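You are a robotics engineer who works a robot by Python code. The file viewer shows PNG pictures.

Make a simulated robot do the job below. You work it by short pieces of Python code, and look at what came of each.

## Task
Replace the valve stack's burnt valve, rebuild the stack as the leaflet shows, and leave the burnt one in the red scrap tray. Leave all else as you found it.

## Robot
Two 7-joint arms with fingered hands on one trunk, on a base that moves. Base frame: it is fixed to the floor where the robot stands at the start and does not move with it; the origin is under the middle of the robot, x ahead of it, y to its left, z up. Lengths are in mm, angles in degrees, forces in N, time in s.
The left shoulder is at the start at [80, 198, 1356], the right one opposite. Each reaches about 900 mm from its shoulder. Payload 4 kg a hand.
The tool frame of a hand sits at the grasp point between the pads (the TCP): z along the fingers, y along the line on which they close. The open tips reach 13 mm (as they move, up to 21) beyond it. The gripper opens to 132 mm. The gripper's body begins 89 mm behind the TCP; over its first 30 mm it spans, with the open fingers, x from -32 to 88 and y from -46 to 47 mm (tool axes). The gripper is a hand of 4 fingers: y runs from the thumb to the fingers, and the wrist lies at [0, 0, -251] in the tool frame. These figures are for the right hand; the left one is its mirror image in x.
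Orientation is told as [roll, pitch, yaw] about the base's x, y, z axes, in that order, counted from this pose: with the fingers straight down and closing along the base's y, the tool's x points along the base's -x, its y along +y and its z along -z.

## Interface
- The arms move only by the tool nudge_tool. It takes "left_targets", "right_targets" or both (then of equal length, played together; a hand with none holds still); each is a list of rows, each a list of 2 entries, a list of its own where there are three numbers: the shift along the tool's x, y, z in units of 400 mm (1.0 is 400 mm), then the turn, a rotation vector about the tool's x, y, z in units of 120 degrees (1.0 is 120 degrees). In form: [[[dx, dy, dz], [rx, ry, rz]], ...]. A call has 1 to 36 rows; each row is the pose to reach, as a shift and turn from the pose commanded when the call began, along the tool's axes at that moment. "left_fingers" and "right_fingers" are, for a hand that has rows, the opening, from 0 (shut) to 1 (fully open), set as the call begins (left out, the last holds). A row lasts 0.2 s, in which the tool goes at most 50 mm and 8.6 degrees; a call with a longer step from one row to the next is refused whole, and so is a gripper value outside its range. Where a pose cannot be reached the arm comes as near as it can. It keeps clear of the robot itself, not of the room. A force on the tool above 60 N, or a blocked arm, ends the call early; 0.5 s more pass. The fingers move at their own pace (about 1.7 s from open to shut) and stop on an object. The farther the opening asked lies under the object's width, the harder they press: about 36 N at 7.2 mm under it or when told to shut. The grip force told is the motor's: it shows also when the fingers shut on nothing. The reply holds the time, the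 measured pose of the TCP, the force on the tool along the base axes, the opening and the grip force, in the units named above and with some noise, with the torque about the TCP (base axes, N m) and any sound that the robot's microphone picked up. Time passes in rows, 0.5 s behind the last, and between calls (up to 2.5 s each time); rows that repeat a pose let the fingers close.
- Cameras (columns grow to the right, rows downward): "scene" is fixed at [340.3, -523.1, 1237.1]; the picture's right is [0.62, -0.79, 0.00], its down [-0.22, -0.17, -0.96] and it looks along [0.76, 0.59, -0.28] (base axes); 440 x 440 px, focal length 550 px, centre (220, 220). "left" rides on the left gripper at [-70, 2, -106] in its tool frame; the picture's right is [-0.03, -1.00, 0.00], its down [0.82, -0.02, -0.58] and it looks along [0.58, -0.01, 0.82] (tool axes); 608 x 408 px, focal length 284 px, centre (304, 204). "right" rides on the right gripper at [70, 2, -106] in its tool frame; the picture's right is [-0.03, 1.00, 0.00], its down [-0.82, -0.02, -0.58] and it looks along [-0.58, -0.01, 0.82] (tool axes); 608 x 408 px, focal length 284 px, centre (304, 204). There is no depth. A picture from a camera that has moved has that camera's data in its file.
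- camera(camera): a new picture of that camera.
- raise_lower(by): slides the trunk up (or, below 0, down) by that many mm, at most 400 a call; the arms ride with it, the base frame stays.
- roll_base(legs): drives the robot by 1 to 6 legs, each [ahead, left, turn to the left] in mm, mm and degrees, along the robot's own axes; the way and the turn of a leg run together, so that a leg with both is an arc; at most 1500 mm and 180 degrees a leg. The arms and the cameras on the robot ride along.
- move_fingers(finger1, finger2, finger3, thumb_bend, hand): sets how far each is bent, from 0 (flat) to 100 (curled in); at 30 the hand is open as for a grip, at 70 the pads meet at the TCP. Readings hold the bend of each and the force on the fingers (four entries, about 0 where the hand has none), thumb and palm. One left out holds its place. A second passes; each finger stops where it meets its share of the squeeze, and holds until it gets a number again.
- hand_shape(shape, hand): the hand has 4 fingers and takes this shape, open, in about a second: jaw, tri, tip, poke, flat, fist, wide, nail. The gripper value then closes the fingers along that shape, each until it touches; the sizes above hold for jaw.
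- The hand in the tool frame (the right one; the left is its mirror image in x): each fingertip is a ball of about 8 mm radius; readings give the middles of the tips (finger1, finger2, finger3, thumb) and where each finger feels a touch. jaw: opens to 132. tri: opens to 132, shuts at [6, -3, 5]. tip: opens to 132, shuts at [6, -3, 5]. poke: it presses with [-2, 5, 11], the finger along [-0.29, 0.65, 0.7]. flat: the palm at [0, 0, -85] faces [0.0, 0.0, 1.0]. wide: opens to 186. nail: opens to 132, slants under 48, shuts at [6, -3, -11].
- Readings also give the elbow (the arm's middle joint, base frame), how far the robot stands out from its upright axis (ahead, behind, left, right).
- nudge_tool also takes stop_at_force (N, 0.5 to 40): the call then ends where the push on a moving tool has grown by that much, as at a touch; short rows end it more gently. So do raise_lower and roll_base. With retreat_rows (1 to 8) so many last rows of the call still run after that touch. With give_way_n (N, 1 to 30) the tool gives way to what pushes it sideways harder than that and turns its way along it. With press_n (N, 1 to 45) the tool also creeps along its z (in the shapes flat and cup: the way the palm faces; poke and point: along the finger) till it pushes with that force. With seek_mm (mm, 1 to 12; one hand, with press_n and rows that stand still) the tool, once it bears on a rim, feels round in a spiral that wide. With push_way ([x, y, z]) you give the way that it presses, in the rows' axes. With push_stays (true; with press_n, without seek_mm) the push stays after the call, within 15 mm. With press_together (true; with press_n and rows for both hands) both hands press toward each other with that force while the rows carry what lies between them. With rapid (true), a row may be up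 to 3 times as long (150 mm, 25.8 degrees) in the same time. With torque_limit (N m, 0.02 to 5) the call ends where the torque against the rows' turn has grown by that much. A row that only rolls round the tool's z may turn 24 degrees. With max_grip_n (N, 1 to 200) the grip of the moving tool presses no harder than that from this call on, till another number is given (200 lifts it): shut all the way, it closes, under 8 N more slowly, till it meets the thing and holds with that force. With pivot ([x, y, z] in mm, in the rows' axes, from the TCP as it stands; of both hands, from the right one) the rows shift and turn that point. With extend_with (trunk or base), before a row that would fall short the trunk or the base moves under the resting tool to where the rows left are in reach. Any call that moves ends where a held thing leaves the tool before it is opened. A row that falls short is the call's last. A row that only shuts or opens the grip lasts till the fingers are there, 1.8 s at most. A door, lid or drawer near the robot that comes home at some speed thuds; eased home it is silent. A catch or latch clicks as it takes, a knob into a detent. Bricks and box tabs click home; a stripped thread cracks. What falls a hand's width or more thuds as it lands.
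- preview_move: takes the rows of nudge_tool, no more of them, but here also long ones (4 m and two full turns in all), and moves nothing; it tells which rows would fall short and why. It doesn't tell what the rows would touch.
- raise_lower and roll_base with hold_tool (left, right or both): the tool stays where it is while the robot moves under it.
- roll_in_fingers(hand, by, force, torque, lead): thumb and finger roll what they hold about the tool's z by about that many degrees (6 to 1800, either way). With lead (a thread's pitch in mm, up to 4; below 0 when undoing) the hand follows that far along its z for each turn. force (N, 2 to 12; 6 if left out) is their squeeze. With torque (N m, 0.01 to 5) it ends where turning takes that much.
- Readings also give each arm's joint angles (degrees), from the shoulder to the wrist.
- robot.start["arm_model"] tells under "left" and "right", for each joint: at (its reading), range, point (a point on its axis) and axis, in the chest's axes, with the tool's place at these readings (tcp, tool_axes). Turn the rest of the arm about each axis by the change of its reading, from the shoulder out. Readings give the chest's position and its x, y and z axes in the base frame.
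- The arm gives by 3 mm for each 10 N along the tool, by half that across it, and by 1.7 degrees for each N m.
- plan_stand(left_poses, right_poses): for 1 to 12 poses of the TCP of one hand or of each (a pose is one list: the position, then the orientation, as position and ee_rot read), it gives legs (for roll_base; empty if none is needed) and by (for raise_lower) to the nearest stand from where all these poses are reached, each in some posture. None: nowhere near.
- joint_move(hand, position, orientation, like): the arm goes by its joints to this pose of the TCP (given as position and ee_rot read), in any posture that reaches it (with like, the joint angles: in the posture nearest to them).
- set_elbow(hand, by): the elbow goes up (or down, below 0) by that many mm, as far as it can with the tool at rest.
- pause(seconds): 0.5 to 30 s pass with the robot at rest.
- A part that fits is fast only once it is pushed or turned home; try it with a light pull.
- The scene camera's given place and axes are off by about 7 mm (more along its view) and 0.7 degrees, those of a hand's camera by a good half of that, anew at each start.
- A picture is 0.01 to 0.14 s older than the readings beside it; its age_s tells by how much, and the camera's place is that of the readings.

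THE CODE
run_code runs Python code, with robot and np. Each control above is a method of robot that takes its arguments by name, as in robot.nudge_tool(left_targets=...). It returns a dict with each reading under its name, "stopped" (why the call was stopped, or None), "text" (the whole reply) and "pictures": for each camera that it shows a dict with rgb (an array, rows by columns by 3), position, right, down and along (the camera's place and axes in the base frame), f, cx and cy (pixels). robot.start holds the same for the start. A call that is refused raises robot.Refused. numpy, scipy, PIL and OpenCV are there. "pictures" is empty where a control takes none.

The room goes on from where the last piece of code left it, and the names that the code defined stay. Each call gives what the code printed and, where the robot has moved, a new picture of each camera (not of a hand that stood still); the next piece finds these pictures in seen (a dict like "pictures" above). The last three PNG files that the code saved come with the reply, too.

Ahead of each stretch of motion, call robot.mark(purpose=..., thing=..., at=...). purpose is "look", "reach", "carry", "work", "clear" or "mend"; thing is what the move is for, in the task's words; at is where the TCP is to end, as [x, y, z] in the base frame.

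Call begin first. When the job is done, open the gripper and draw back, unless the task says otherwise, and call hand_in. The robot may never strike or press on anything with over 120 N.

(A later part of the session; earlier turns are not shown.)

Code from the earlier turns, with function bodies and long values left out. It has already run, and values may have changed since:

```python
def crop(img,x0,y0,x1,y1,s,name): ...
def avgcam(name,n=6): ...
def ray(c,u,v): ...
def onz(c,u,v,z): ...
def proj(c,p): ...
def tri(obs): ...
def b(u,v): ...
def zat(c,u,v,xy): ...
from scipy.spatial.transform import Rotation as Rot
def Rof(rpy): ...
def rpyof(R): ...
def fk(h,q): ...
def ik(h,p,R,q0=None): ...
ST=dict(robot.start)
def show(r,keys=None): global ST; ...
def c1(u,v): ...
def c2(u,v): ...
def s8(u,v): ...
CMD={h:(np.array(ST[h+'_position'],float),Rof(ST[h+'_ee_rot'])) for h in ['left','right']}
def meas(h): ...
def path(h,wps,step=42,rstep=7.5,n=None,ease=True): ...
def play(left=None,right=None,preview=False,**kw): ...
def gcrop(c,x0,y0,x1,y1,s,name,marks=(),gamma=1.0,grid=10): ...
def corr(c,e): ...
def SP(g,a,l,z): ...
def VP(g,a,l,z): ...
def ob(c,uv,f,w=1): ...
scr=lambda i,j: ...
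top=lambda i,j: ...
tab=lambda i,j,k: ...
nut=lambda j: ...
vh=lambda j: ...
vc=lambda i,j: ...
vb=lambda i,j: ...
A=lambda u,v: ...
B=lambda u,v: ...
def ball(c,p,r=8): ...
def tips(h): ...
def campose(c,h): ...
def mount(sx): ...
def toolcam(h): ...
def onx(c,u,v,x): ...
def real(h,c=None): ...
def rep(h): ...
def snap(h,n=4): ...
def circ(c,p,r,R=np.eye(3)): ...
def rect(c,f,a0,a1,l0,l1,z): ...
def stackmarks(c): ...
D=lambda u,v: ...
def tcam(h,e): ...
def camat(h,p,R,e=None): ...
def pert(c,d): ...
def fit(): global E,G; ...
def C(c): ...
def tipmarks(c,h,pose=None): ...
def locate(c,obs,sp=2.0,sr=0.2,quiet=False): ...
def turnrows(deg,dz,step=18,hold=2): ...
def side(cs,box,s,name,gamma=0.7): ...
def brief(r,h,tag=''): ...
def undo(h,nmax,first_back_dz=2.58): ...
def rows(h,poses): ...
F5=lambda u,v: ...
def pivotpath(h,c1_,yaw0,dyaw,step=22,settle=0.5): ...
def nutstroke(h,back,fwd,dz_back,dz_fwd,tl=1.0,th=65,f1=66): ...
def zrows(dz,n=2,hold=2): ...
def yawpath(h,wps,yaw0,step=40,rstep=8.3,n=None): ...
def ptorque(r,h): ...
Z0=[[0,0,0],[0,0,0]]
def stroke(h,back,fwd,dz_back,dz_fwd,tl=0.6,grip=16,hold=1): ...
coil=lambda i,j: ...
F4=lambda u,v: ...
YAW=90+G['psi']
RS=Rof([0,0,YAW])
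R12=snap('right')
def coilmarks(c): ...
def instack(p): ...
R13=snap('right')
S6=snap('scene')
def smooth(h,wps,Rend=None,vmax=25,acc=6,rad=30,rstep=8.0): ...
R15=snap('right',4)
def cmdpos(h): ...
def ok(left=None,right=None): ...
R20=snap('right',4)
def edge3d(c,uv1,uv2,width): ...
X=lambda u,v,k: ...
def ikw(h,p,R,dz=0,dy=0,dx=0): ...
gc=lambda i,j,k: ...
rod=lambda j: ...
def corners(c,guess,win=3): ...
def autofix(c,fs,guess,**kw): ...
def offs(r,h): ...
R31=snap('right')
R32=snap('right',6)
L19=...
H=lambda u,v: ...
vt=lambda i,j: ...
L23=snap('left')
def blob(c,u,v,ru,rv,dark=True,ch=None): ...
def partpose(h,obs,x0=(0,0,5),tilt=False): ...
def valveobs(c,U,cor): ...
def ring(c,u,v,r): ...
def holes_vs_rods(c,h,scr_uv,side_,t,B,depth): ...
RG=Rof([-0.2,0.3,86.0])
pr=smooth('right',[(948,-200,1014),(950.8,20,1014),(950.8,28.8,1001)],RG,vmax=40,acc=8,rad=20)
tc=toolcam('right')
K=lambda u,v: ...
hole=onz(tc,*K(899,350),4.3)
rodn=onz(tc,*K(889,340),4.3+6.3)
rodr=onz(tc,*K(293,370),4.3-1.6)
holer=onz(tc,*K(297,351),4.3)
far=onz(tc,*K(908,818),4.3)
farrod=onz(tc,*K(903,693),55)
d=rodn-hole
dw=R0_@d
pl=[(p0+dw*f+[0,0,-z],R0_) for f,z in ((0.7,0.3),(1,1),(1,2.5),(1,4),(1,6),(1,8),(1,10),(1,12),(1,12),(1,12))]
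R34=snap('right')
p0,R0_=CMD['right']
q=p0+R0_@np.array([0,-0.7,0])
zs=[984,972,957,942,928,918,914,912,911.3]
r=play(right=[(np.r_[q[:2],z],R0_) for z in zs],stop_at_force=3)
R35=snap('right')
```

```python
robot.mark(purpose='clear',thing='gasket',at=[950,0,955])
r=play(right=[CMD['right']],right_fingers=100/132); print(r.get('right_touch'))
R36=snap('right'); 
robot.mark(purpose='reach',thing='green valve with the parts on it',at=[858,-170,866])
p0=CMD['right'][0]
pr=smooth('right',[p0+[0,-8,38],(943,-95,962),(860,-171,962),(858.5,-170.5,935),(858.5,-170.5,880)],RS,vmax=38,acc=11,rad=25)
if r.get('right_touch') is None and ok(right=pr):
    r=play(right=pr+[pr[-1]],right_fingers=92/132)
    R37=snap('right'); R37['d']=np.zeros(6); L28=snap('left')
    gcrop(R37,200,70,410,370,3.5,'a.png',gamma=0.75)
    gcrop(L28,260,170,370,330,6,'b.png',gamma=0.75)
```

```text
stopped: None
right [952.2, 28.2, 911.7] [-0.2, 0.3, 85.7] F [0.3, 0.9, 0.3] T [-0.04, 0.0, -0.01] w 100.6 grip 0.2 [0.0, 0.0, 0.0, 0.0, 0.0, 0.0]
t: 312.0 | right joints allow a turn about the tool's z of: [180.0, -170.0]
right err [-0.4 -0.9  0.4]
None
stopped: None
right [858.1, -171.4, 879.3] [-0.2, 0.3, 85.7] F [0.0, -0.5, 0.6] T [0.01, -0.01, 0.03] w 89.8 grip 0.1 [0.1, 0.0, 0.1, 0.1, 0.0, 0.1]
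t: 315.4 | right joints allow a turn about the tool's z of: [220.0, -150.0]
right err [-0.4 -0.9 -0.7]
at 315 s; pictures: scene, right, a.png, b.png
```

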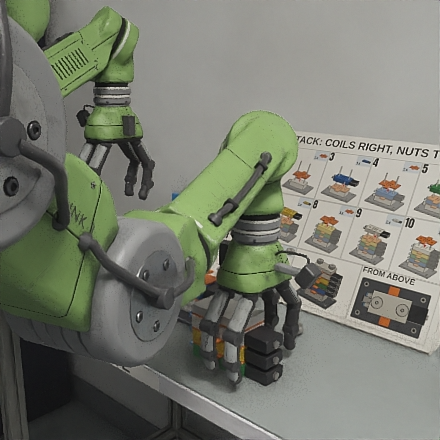

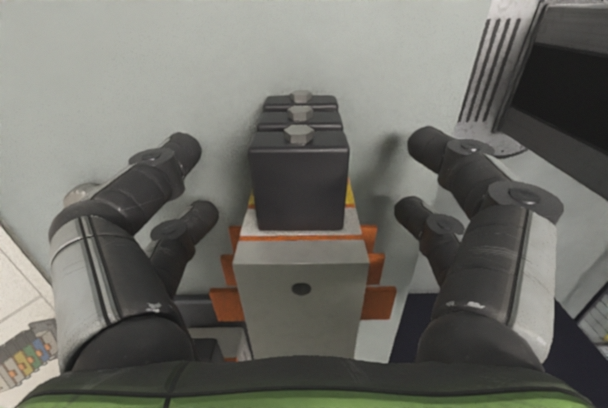

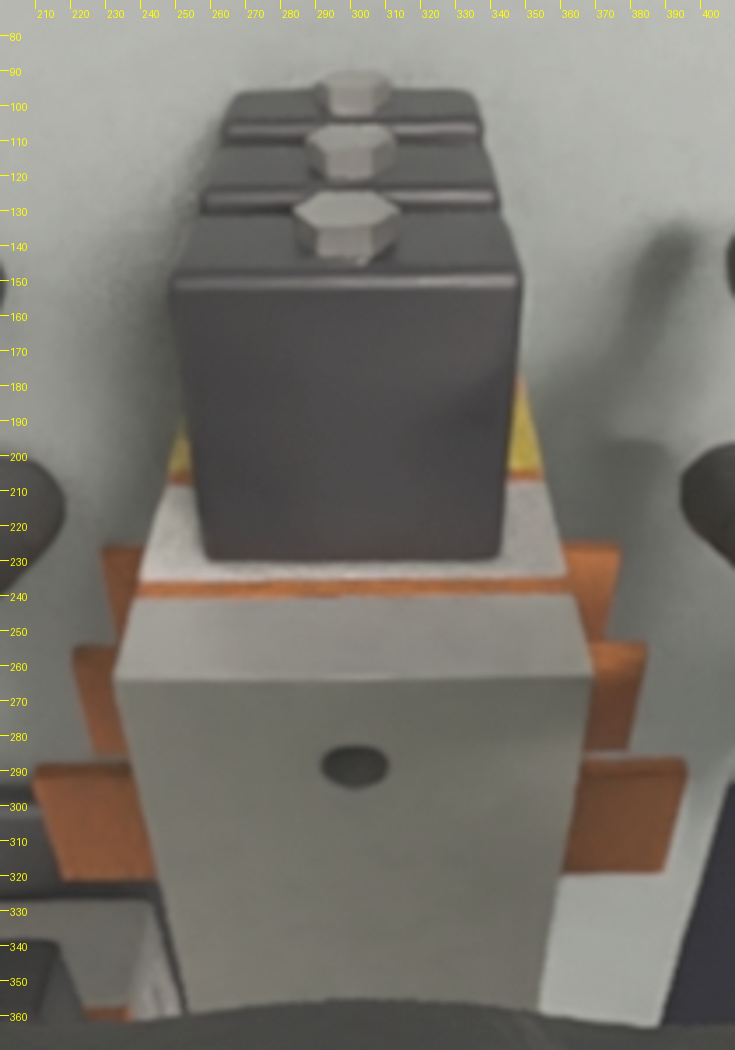

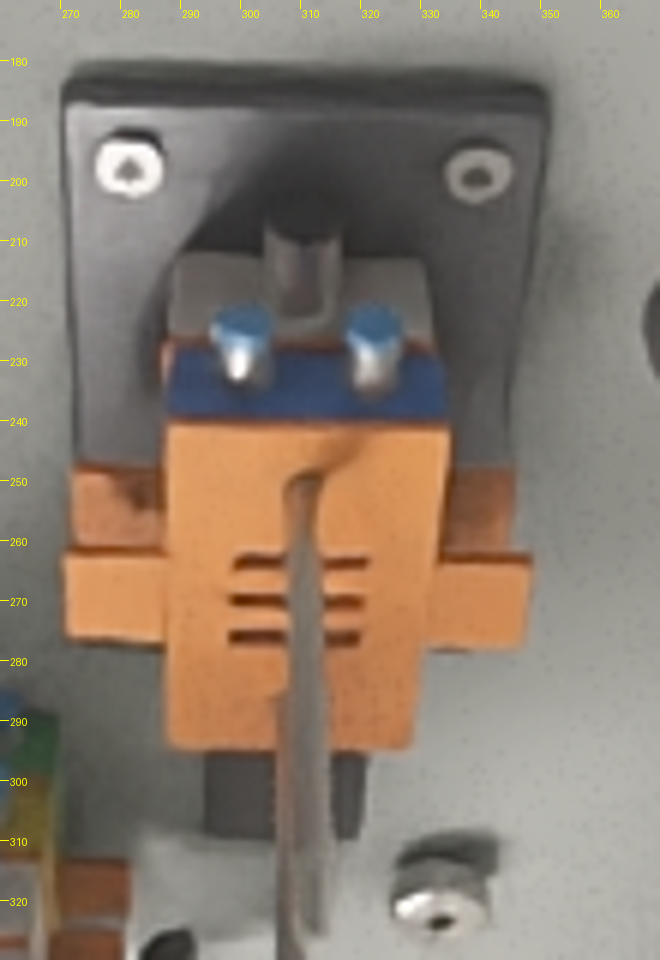

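```python
K=lambda u,v:(200+u/3.5,70+v/3.5)
oS=[(K(114,682),(23.7,-41.7,0)),(K(593,674),(-23.7,-41.7,0)),(K(355,766),(0,-27.9,0)),(K(33,777),(41.8,-11,-12.5)),(K(688,769),(-41.8,-11,-12.5)),(K(63,880),(41.8,11,-12.5)),(K(664,871),(-41.8,11,-12.5))]
t,B,x=partpose('right',oS,(-40,0,-45))
# each coil's end against the plate
tc=toolcam('right')
for nm,uv,dz in (('green',(353,128),-17.5-42.2),('yellow',(349,198),-17.5-21.1),('white',(345,281),-17.5)):
    q=onz(tc,*K(*uv),t[2]-dz); print(nm,(B.T@(q-t)).round(1))
```

```text
part [-43.49  -1.4  -44.63   0.66   0.2   -0.31] rms 0.34
green [ -0.5 -78.1 -59.3]
yellow [ -0.2 -76.6 -38.2]
white [ -0.1 -76.3 -17.1]
at 315 s; pictures: none, as the robot has not moved
```

```python
def coilline(name,K,o,uvs,x0):
    t,B,x=partpose('right',o,x0,tilt=True); out=[]
    for uv,dz in zip(uvs,(-17.5-42.2,-17.5-21.1,-17.5)):
        oo,d=ray(tc,*K(*uv)); n=B[:,2]; s=((t+n*dz-oo)@n)/(d@n); out.append((B.T@(oo+s*d-t)).round(1)[:2])
    print(name,out)
K12=lambda u,v:(150+u/3.5,60+v/3.5)
o12=[(K12(279,848),(23.7,-41.7,0)),(K12(855,829),(-23.7,-41.7,0)),(K12(197,922),(41.8,-11,-12.5)),(K12(943,906),(-41.8,-11,-12.5)),(K12(235,1024),(41.8,11,-12.5)),(K12(906,1011),(-41.8,11,-12.5))]
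coilline('on rods',K12,o12,[(546,194),(546,268),(547,371)],(-40,0,-60))
coilline('now',K,oS,[(353,128),(349,198),(345,281)],(-40,0,-45))
side([R13,R20,R37],(235,85,375,290),3,'a.png')
```

```text
part [-40.45   2.63 -61.35  -0.     0.49  -0.08] rms 0.63
on rods [array([  0.1, -76.3]), array([  0.3, -76.1]), array([  0.5, -76.2])]
part [-43.53  -1.39 -44.66   0.69   0.31  -0.53] rms 0.3
now [array([ -0.6, -78.2]), array([ -0.2, -76.6]), array([ -0. , -76.1])]
at 315 s; pictures: a.png
```

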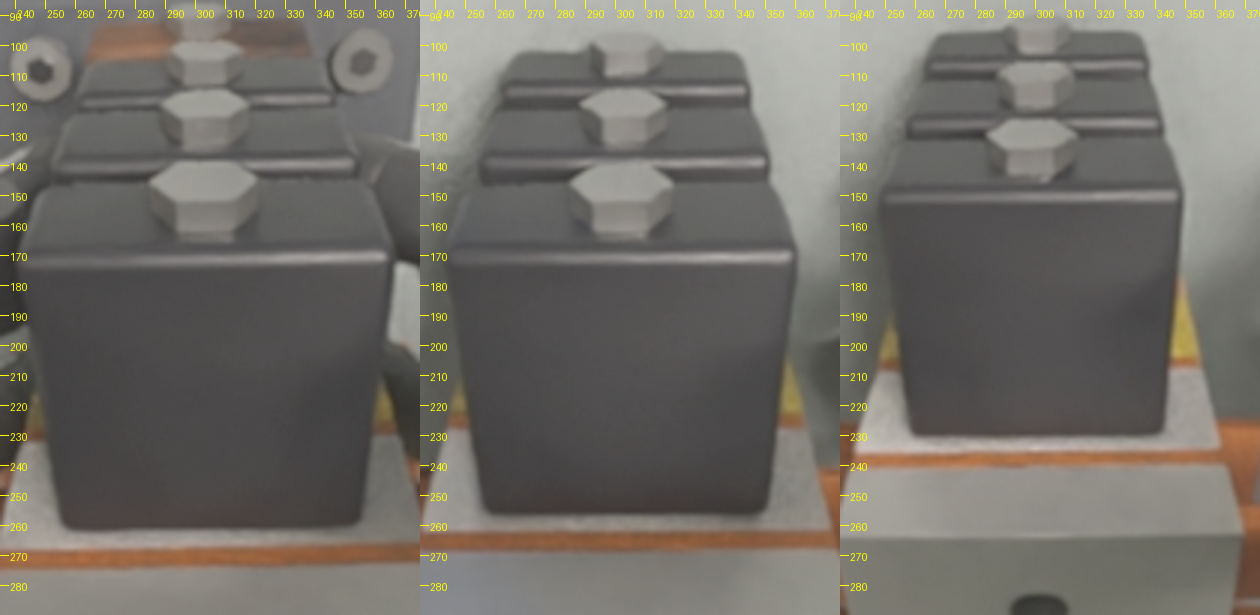

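```python
from scipy.ndimage import gaussian_filter1d, map_coordinates
def prof(c,u0,u1):
    return c['rgb'][:,u0:u1].astype(float).mean(1)
import matplotlib; matplotlib.use('Agg'); import matplotlib.pyplot as plt
fig,ax=plt.subplots(5,1,figsize=(16,14))
for a_,(n,c) in zip(ax,[('R12',R12),('R13',R13),('R15',R15),('R20',R20),('R37',R37)]):
    for u0,u1 in ((272,282),(322,332)):
        pr_=prof(c,u0,u1); a_.plot(np.arange(408)+0.5,pr_.mean(1))
    a_.plot(np.arange(408)+0.5,(pr_[:,0]-pr_[:,2])+40,'r'); a_.set_xlim(85,325); a_.set_title(n); a_.set_xticks(range(90,325,10)); a_.grid()
plt.tight_layout(); plt.savefig('a.png',dpi=80); plt.close()
def peaks(c,guess):
    g=gaussian_filter1d((prof(c,272,282).mean(1)+prof(c,322,332).mean(1))/2,0.8); out=[]
    for v in guess:
        i=int(v)-4+np.argmax(g[int(v)-4:int(v)+5]); out.append(i+0.5+0.5*(g[i-1]-g[i+1])/(g[i-1]-2*g[i]+g[i+1]))
    return np.round(out,2)
for n,c,gs in [('R12',R12,(115,136,166)),('R13',R13,(118,139,171)),('R15',R15,(119,143,179)),('R20',R20,(115,139,170)),('R37',R37,(106,126,150))]: print(n,peaks(c,gs))
```

```text
Traceback (most recent call last):
  File "code105", line 5, in <module>
    import matplotlib; matplotlib.use('Agg'); import matplotlib.pyplot as plt
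    ^^^^^^^^^^^^^^^^^
ModuleNotFoundError: No module named 'matplotlib'
at 315 s; pictures: none, as the robot has not moved
```

```python
def peaks(c,guess):
    g=gaussian_filter1d((prof(c,272,282).mean(1)+prof(c,322,332).mean(1))/2,0.8); out=[]
    for v in guess:
        i=int(v)-4+np.argmax(g[int(v)-4:int(v)+5]); out.append(i+0.5+0.5*(g[i-1]-g[i+1])/(g[i-1]-2*g[i]+g[i+1]))
    return np.round(out,2)
def plateedge(c,v):
    g=gaussian_filter1d(prof(c,270,335).mean(1),0.8); d=-np.gradient(g); i=int(v)-5+np.argmax(np.abs(d[int(v)-5:int(v)+6])); d=np.abs(d)
    return i+0.5+0.5*(d[i-1]-d[i+1])/(d[i-1]-2*d[i]+d[i+1])
for n,c,gs,ve,zt in [('R12',R12,(115,136,166),300,-61.4),('R13',R13,(118,139,171),306,-62.9),('R15',R15,(119,143,179),310,-63.1),('R20',R20,(115,139,170),298,-58.7),('R37',R37,(106,126,150),264,-44.6)]:
    pk=peaks(c,gs); xe=onz(tc,302,plateedge(c,ve),zt)[0]
    print(n,pk,[round(onz(tc,302,v,zt+17.5+21.1*k)[0]-xe,2) for v,k in zip(pk,(2,1,0))])
gcrop(L23,190,185,290,315,8,'a.png',gamma=0.7)
gcrop(L19,150,230,270,400,6,'b.png',gamma=0.7)
gcrop(S6|{'rgb':robot.camera(camera='scene')['pictures']['scene']['rgb']},180,280,300,395,8,'c.png',gamma=0.7)
```

```text
R12 [115.61 136.46 165.89] [np.float64(34.32), np.float64(34.26), np.float64(34.42)]
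R13 [118.43 140.14 171.42] [np.float64(34.77), np.float64(34.66), np.float64(34.61)]
R15 [119.55 144.2  178.87] [np.float64(36.2), np.float64(35.12), np.float64(34.22)]
R20 [115.37 139.36 170.96] [np.float64(36.51), np.float64(35.1), np.float64(34.36)]
R37 [106.73 126.16 150.55] [np.float64(36.16), np.float64(35.01), np.float64(34.55)]
at 315 s; pictures: a.png, b.png, c.png
```

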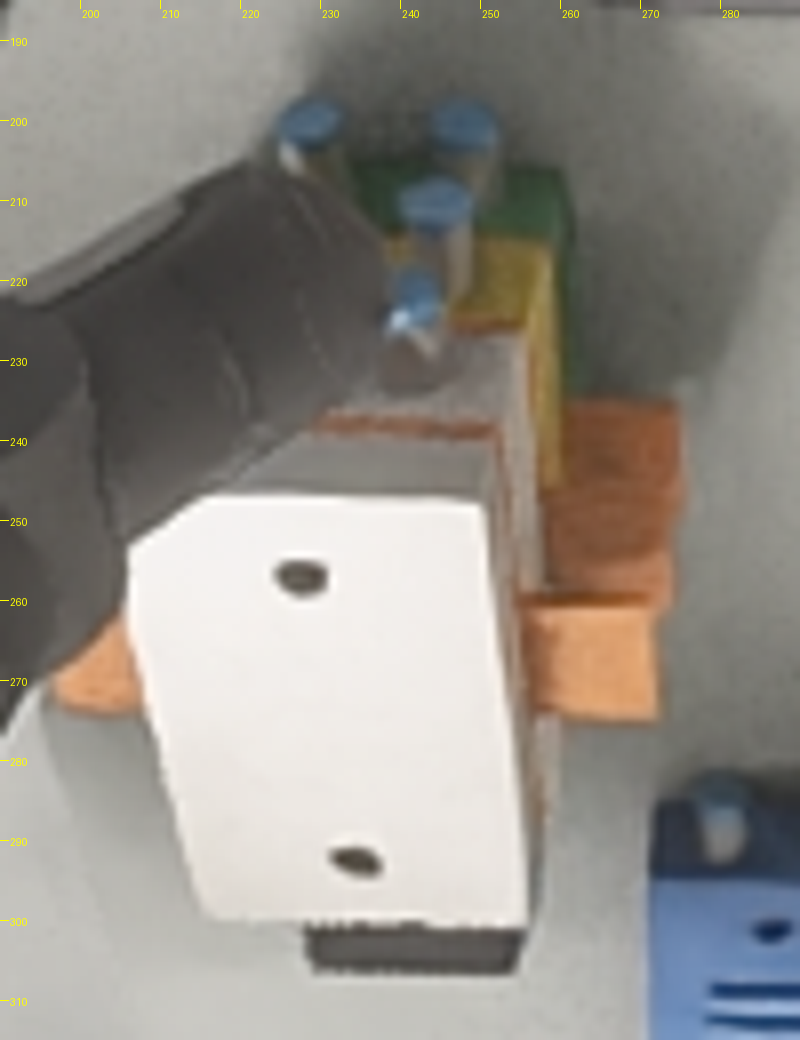

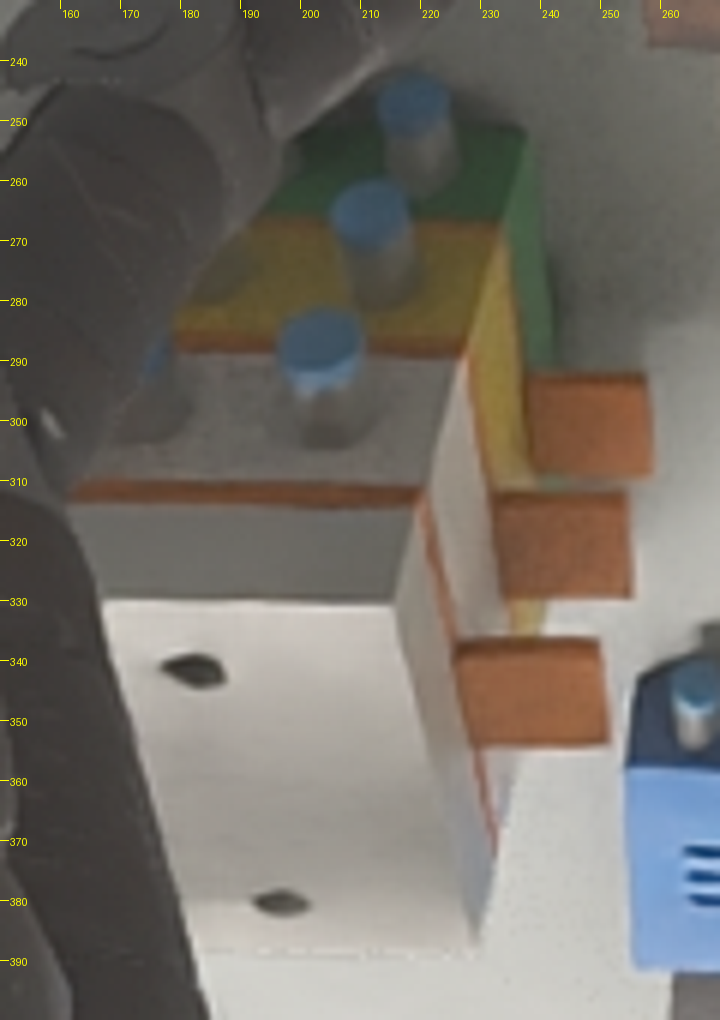

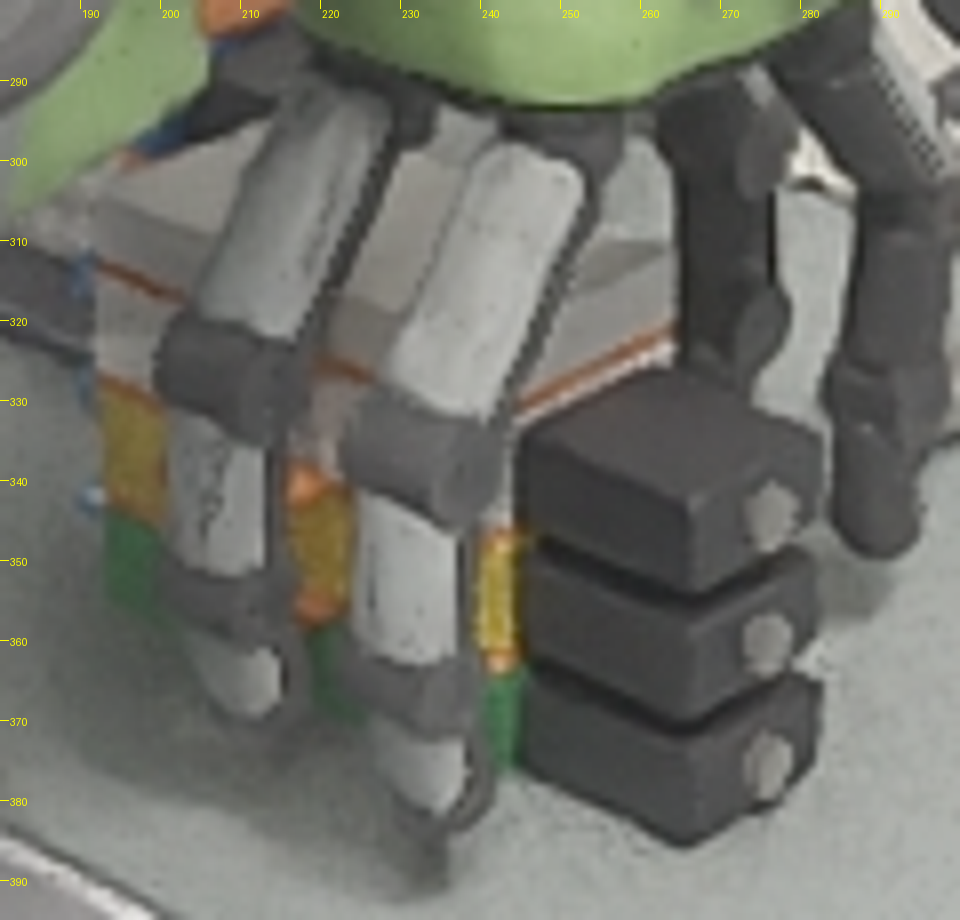

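```python
from PIL import Image
for cam in ['scene','left','right']:
    r=robot.camera(camera=cam)
    p=r['pictures'][cam]
    im=Image.fromarray(p['rgb']); im=im.resize((im.width*2,im.height*2),Image.LANCZOS); im.save(f'now_{cam}.png')
```

```text
at 315 s; pictures: now_scene.png, now_left.png, now_right.png
```

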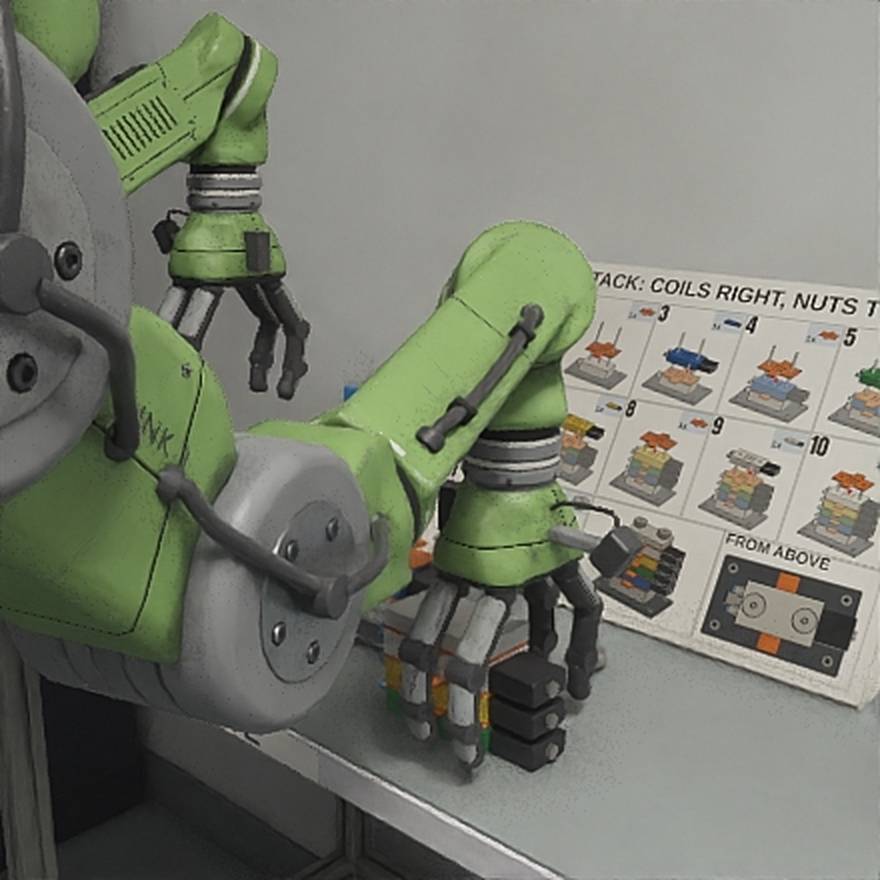

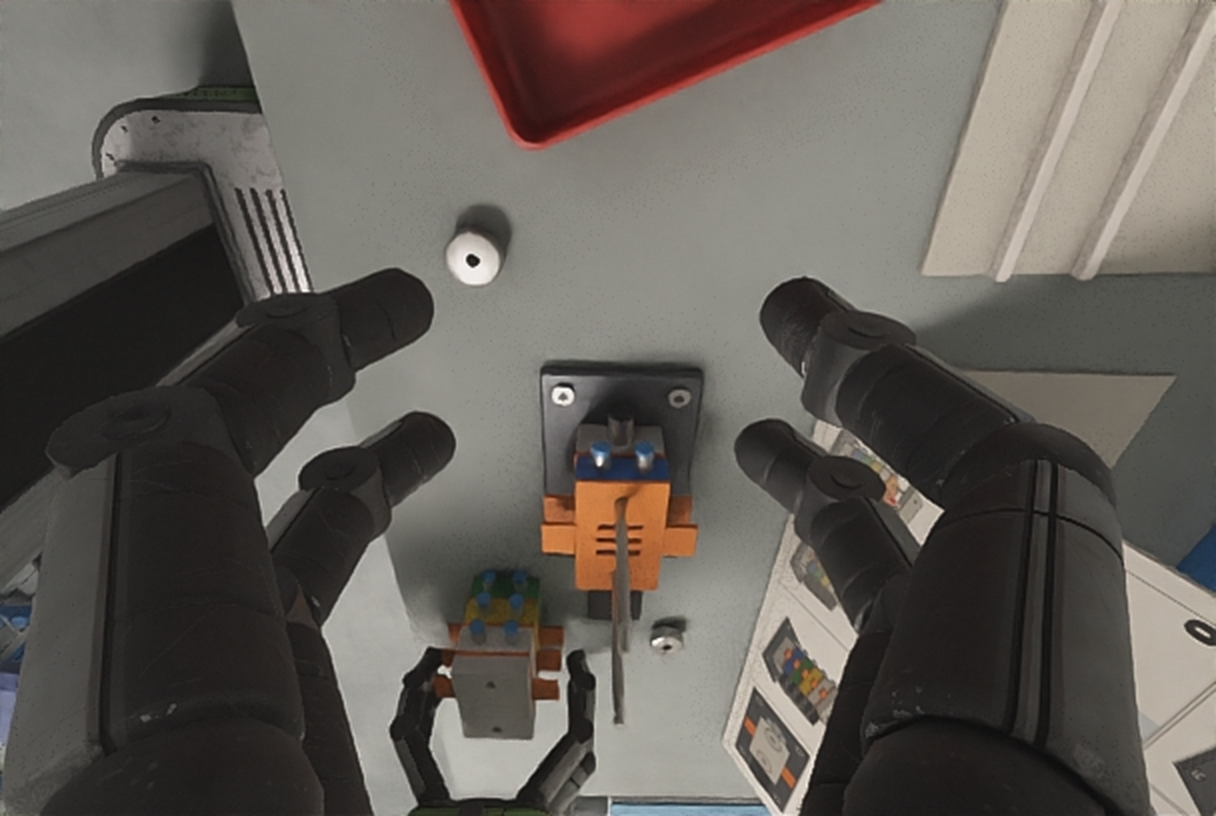

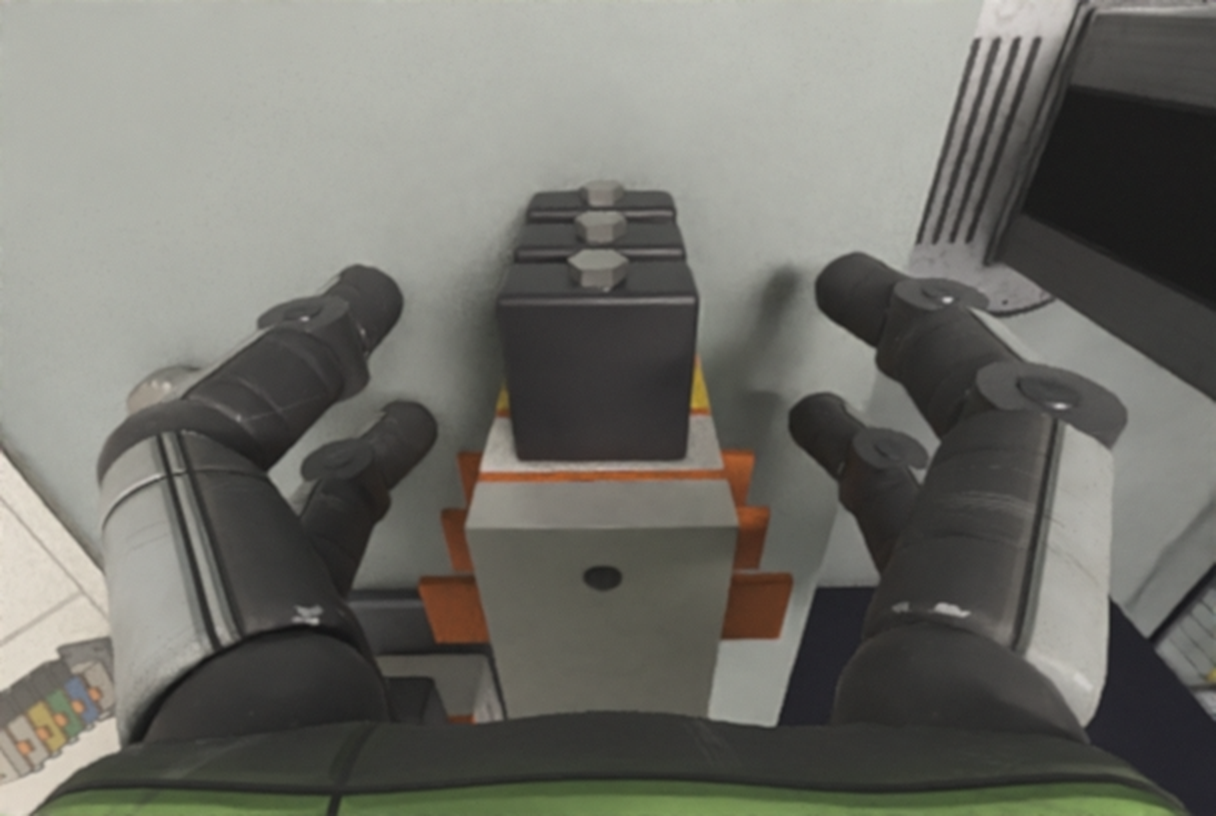

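```python
print(ST['right_joint angles'], ST['right_width'], ST['right_fingertips'])
cp,t=cmdpos('right'); print(cp); print(t)
p0,R0=CMD['right']
Rg=R0@Rot.from_rotvec([0,0,np.radians(0.66)]).as_matrix()
pg=p0+R0@np.array([-3.2,-2.4,13.4]); print(pg,rpyof(Rg))
sv=CMD['right']; 
P1=smooth('right',[pg],Rg,vmax=6,acc=3)
CMD['right']=(pg,Rg)
P2=smooth('right',[pg+[0,0,40],[925,-150,1000],[940,-110,1020],SP(G,0,-41.5,1020)],RS,vmax=22,acc=4,rad=35)
CMD['right']=sv
print(len(P1),len(P2))
play(right=P1+P2+[(SP(G,0,-41.5,924),RS)],preview=True)
```

```text
[-17.8, -17.1, 52.5, 70.7, 129.7, 134.5, -32.2] 89.8 [[18.1, 53.9, 5.0], [-17.5, 54.5, 4.8], [-18.0, -54.0, 4.8], [19.1, -54.1, 5.2]]
[ 857.84136726 -170.80468369  879.9479385 ]
every row is in reach
right fingertips at the last pose, as now bent (base frame): [[803.0, -185.0, 875.0], [805.0, -149.0, 875.0], [913.0, -157.0, 875.0], [910.0, -194.0, 875.0]]
[ 861.1299415  -167.48613077  866.6       ] [ 0.         0.        85.1015237]
4 18
every row is in reach
right fingertips at the last pose, as now bent (base frame): [[891.0, -44.0, 919.0], [894.0, -8.0, 919.0], [1001.0, -16.0, 919.0], [999.0, -53.0, 919.0]]
at 315 s; pictures: scene
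```

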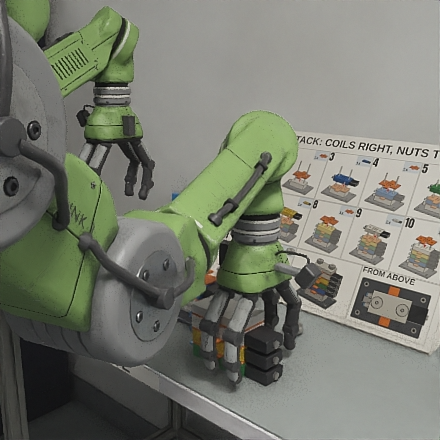

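```python
robot.mark(purpose="reach",thing="upper valves, gaskets and end plate",at=pg.round(0).tolist())
r=play(right=P1+[P1[-1]],right_fingers=68/132,stop_at_force=6)
print(r.get('right_touch'))
R38=snap('right'); gcrop(R38,190,70,420,370,3.5,'a.png')
L38=snap('left'); gcrop(L38,190,270,310,400,7,'b.png')
```

```text
stopped: None
right [860.1, -167.2, 865.8] [0.0, 0.1, 85.3] F [-0.5, 1.2, -0.4] T [0.0, 0.02, 0.0] w 66.0 grip 0.0 [0.0, 0.0, 0.1, 0.1, 0.0, 0.0]
t: 316.9 | right joints allow a turn about the tool's z of: [210.0, -150.0]
right err [-1.   0.3 -0.8]
None
at 317 s; pictures: scene, right, a.png, b.png
```

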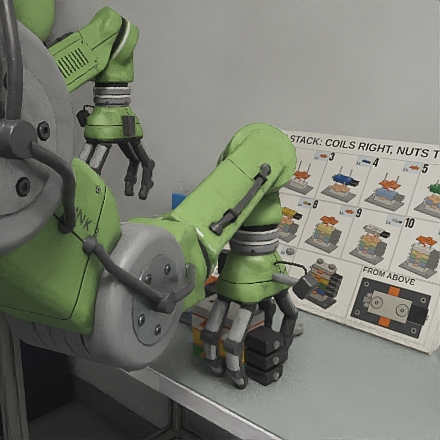

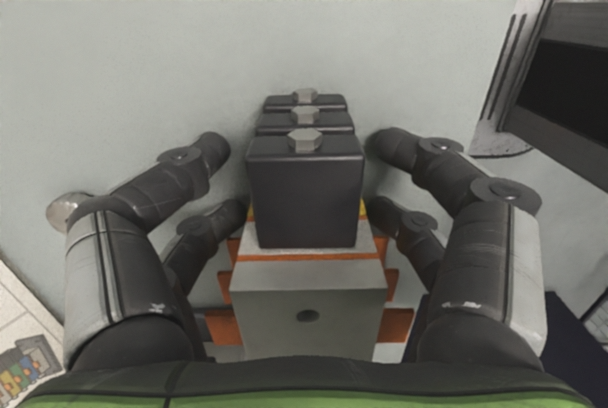

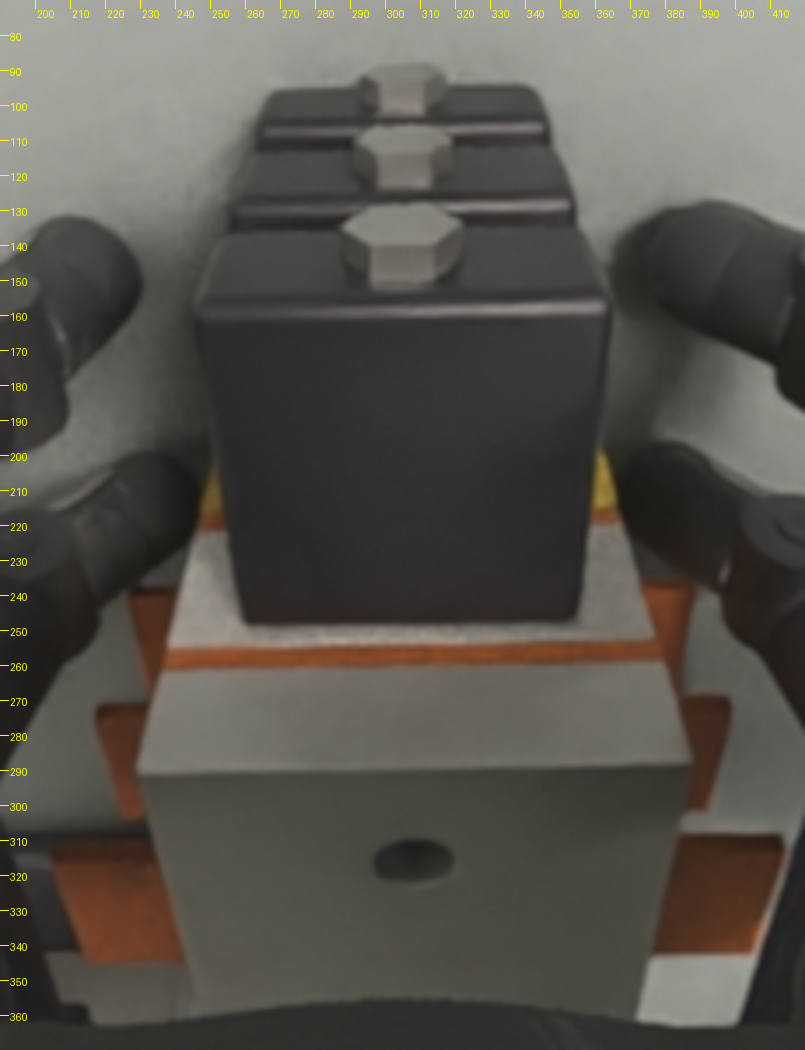

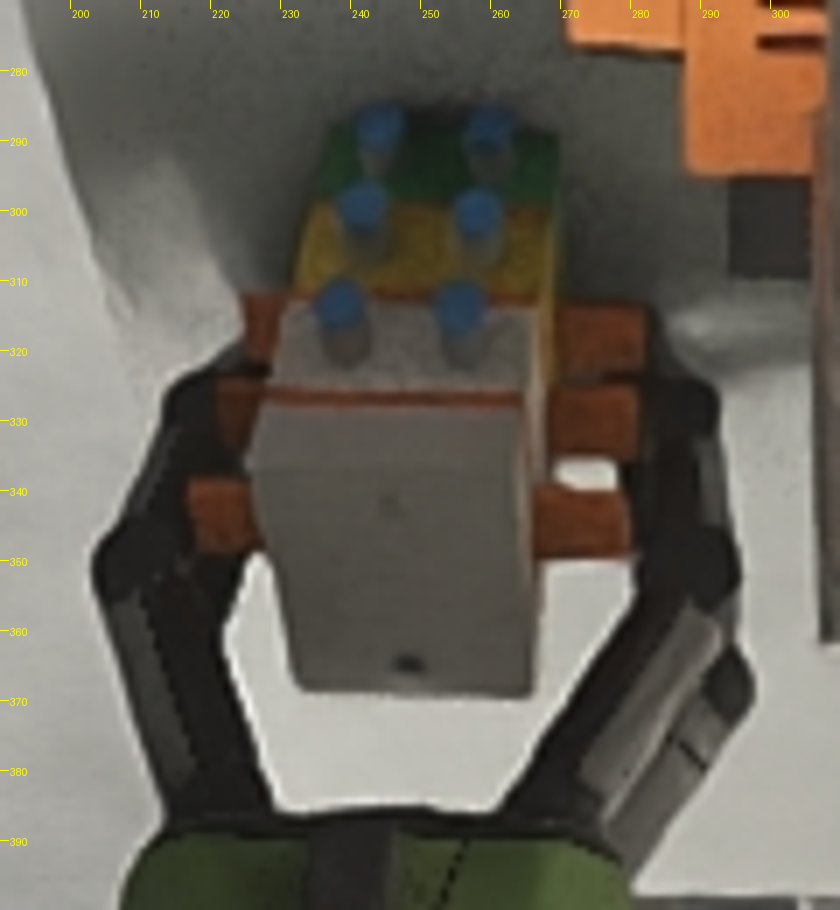

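```python
W,L=G['W'],G['L']
obs=[((229,290.6),(W,-L,0)),((387.7,288),(-W,-L,0)),((308,315.5),(0,-27.9,0)),
     ((212.7,345),(G['te'],11,-12.6)),((405,342.3),(-G['te'],11,-12.6)),((205,315.5),(G['te'],-11,-12.6)),((414,312.5),(-G['te'],-11,-12.6))]
t,B,x=partpose('right',obs,x0=(-40,0,-58))
t,B,x=partpose('right',obs[:3],x0=(-40,0,-58))
tc=toolcam('right')
for q in [(0,-77.2-3,-12.6-21.1*k-1.6-9.75) for k in range(3)]: print(proj(tc,t+B@np.array(q)))
```

```text
part [-39.55   1.21 -58.7    0.46   0.19  -0.54] rms 0.82
part [-3.954e+01  1.290e+00 -5.816e+01  3.300e-01  4.000e-02  9.000e-02] rms 0.4
[304.7446252  135.24138474]
[304.72769761 112.07458029]
[304.71577016  95.75088003]
at 317 s; pictures: none, as the robot has not moved
```

```python
r=robot.nudge_tool(right_targets=[Z0,Z0],right_fingers=0,max_grip_n=34); show(r,['right'])
print(r['right_fingertips'],r.get('right_touch'))
R39=snap('right'); gcrop(R39,190,70,420,370,3.5,'a.png')
L39=snap('left'); gcrop(L39,190,270,310,400,7,'b.png')
```

```text
stopped: None
right [860.6, -167.3, 865.5] [0.0, 0.0, 85.3] F [0.7, 0.5, 0.3] T [0.03, -0.03, -0.01] w 34.2 grip 33.9 [30.2, 30.0, 29.9, 0.0, 31.0, 0.1]
t: 319.0 | right joints allow a turn about the tool's z of: [210.0, -150.0]
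[[16.9, 22.9, 4.7], [-17.8, 28.6, 5.0], [-18.3, -26.9, 4.1], [18.5, -20.3, 4.2]] [[18.1, 17.8, 4.8], [-17.6, 25.0, 5.4], [-18.3, -22.7, 3.2], [19.1, -15.8, 3.5]]
at 319 s; pictures: scene, right, a.png, b.png
```

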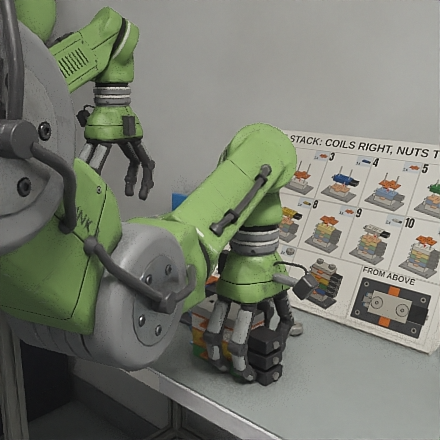

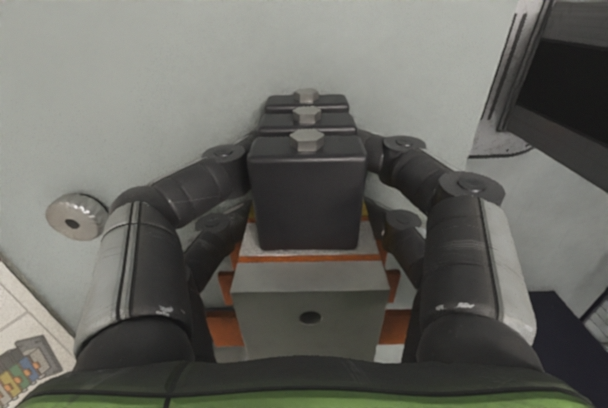

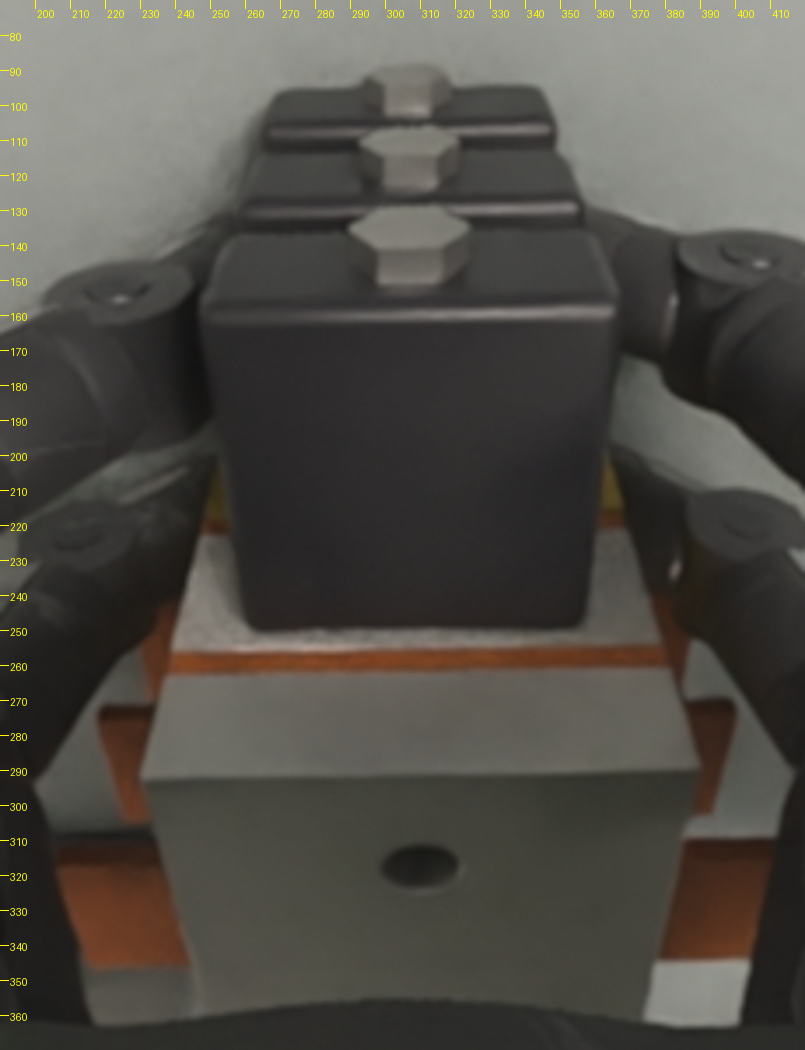

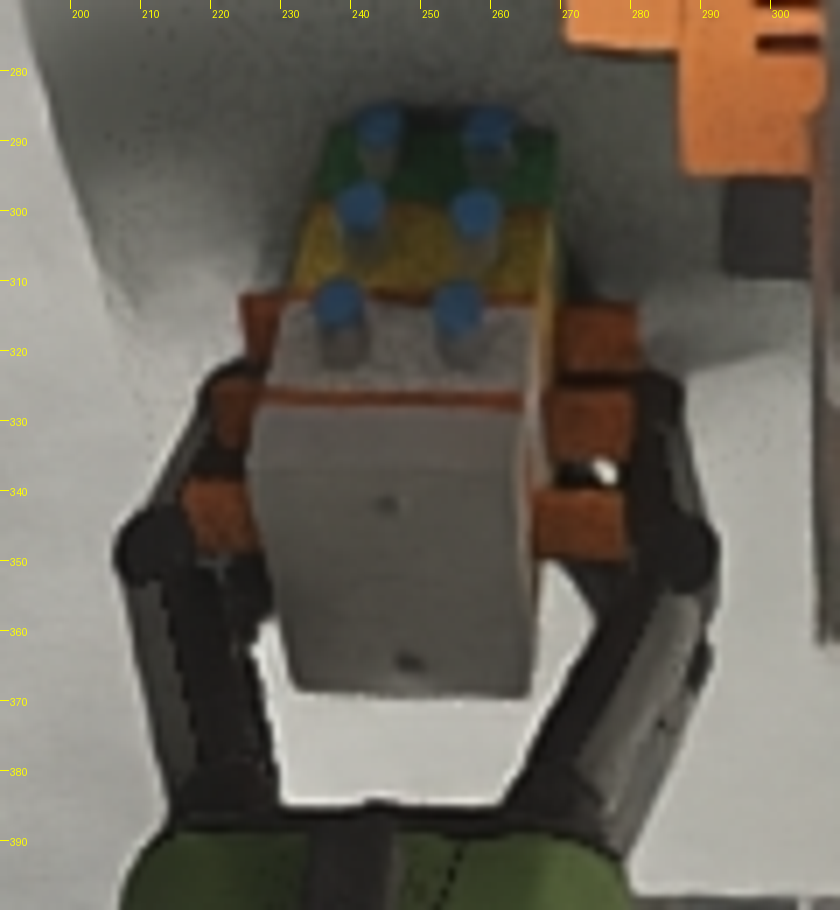

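```python
obs=[((230.5,292.3),(W,-L,0)),((389.7,289.8),(-W,-L,0)),((310,317.3),(0,-27.9,0))]
t39,B39,x39=partpose('right',obs,x0=(-40,0,-58))
aax=SP(G,1,0,0)-SP(G,0,0,0); lax=SP(G,0,1,0)-SP(G,0,0,0)
def Rsub(roll,dyaw=0,pitch=0): return Rot.from_rotvec(np.radians(roll)*aax+np.radians(pitch)*lax).as_matrix()@Rof([0,0,YAW+dyaw])
ph=SP(G,2.3,-38.3,1018)
pg=CMD['right'][0]
P2=smooth('right',[pg+[0,0,40],[925,-150,1000],[940,-110,1020],ph],Rsub(1.5,0.3),vmax=22,acc=3,rad=35)
print(len(P2),ph)
robot.mark(purpose="carry",thing="upper valves, gaskets and end plate",at=SP(G,2.3,-38.3,924).round(0).tolist())
if ok(right=P2):
    r=play(right=P2+[P2[-1]]*2)
    print(r['right_fingertips'],r.get('right_touch'),r.get('right_mean force'))
    R40=snap('right'); gcrop(R40,190,50,420,370,3.2,'a.png')
    L40=snap('left'); gcrop(L40,250,250,370,408,6,'b.png')
    S40=snap('scene'); gcrop(S40,150,180,300,340,6,'c.png')
```

```text
part [-3.976e+01  1.870e+00 -5.864e+01  2.700e-01  2.000e-02  8.000e-02] rms 0.29
20 [ 949.53247268  -26.21535397 1018.        ]
stopped: None
right [948.9, -25.6, 1017.6] [0.1, -1.4, 86.2] F [0.1, -0.1, -5.6] T [-0.18, -0.01, -0.02] w 33.9 grip 33.5 [31.2, 30.3, 29.4, 0.1, 32.1, 0.0]
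t: 324.0 | right joints allow a turn about the tool's z of: [210.0, -160.0]
right err [-0.6  0.6 -0.4]
[[16.9, 22.9, 4.7], [-19.2, 29.5, 5.1], [-18.3, -26.9, 4.1], [18.5, -20.3, 4.2]] [[18.3, 17.5, 4.7], [-18.7, 24.7, 4.2], [-18.1, -23.2, 4.3], [19.3, -16.4, 4.6]] [0.08, 0.01, -5.63]
at 324 s; pictures: scene, right, a.png, b.png, c.png
```

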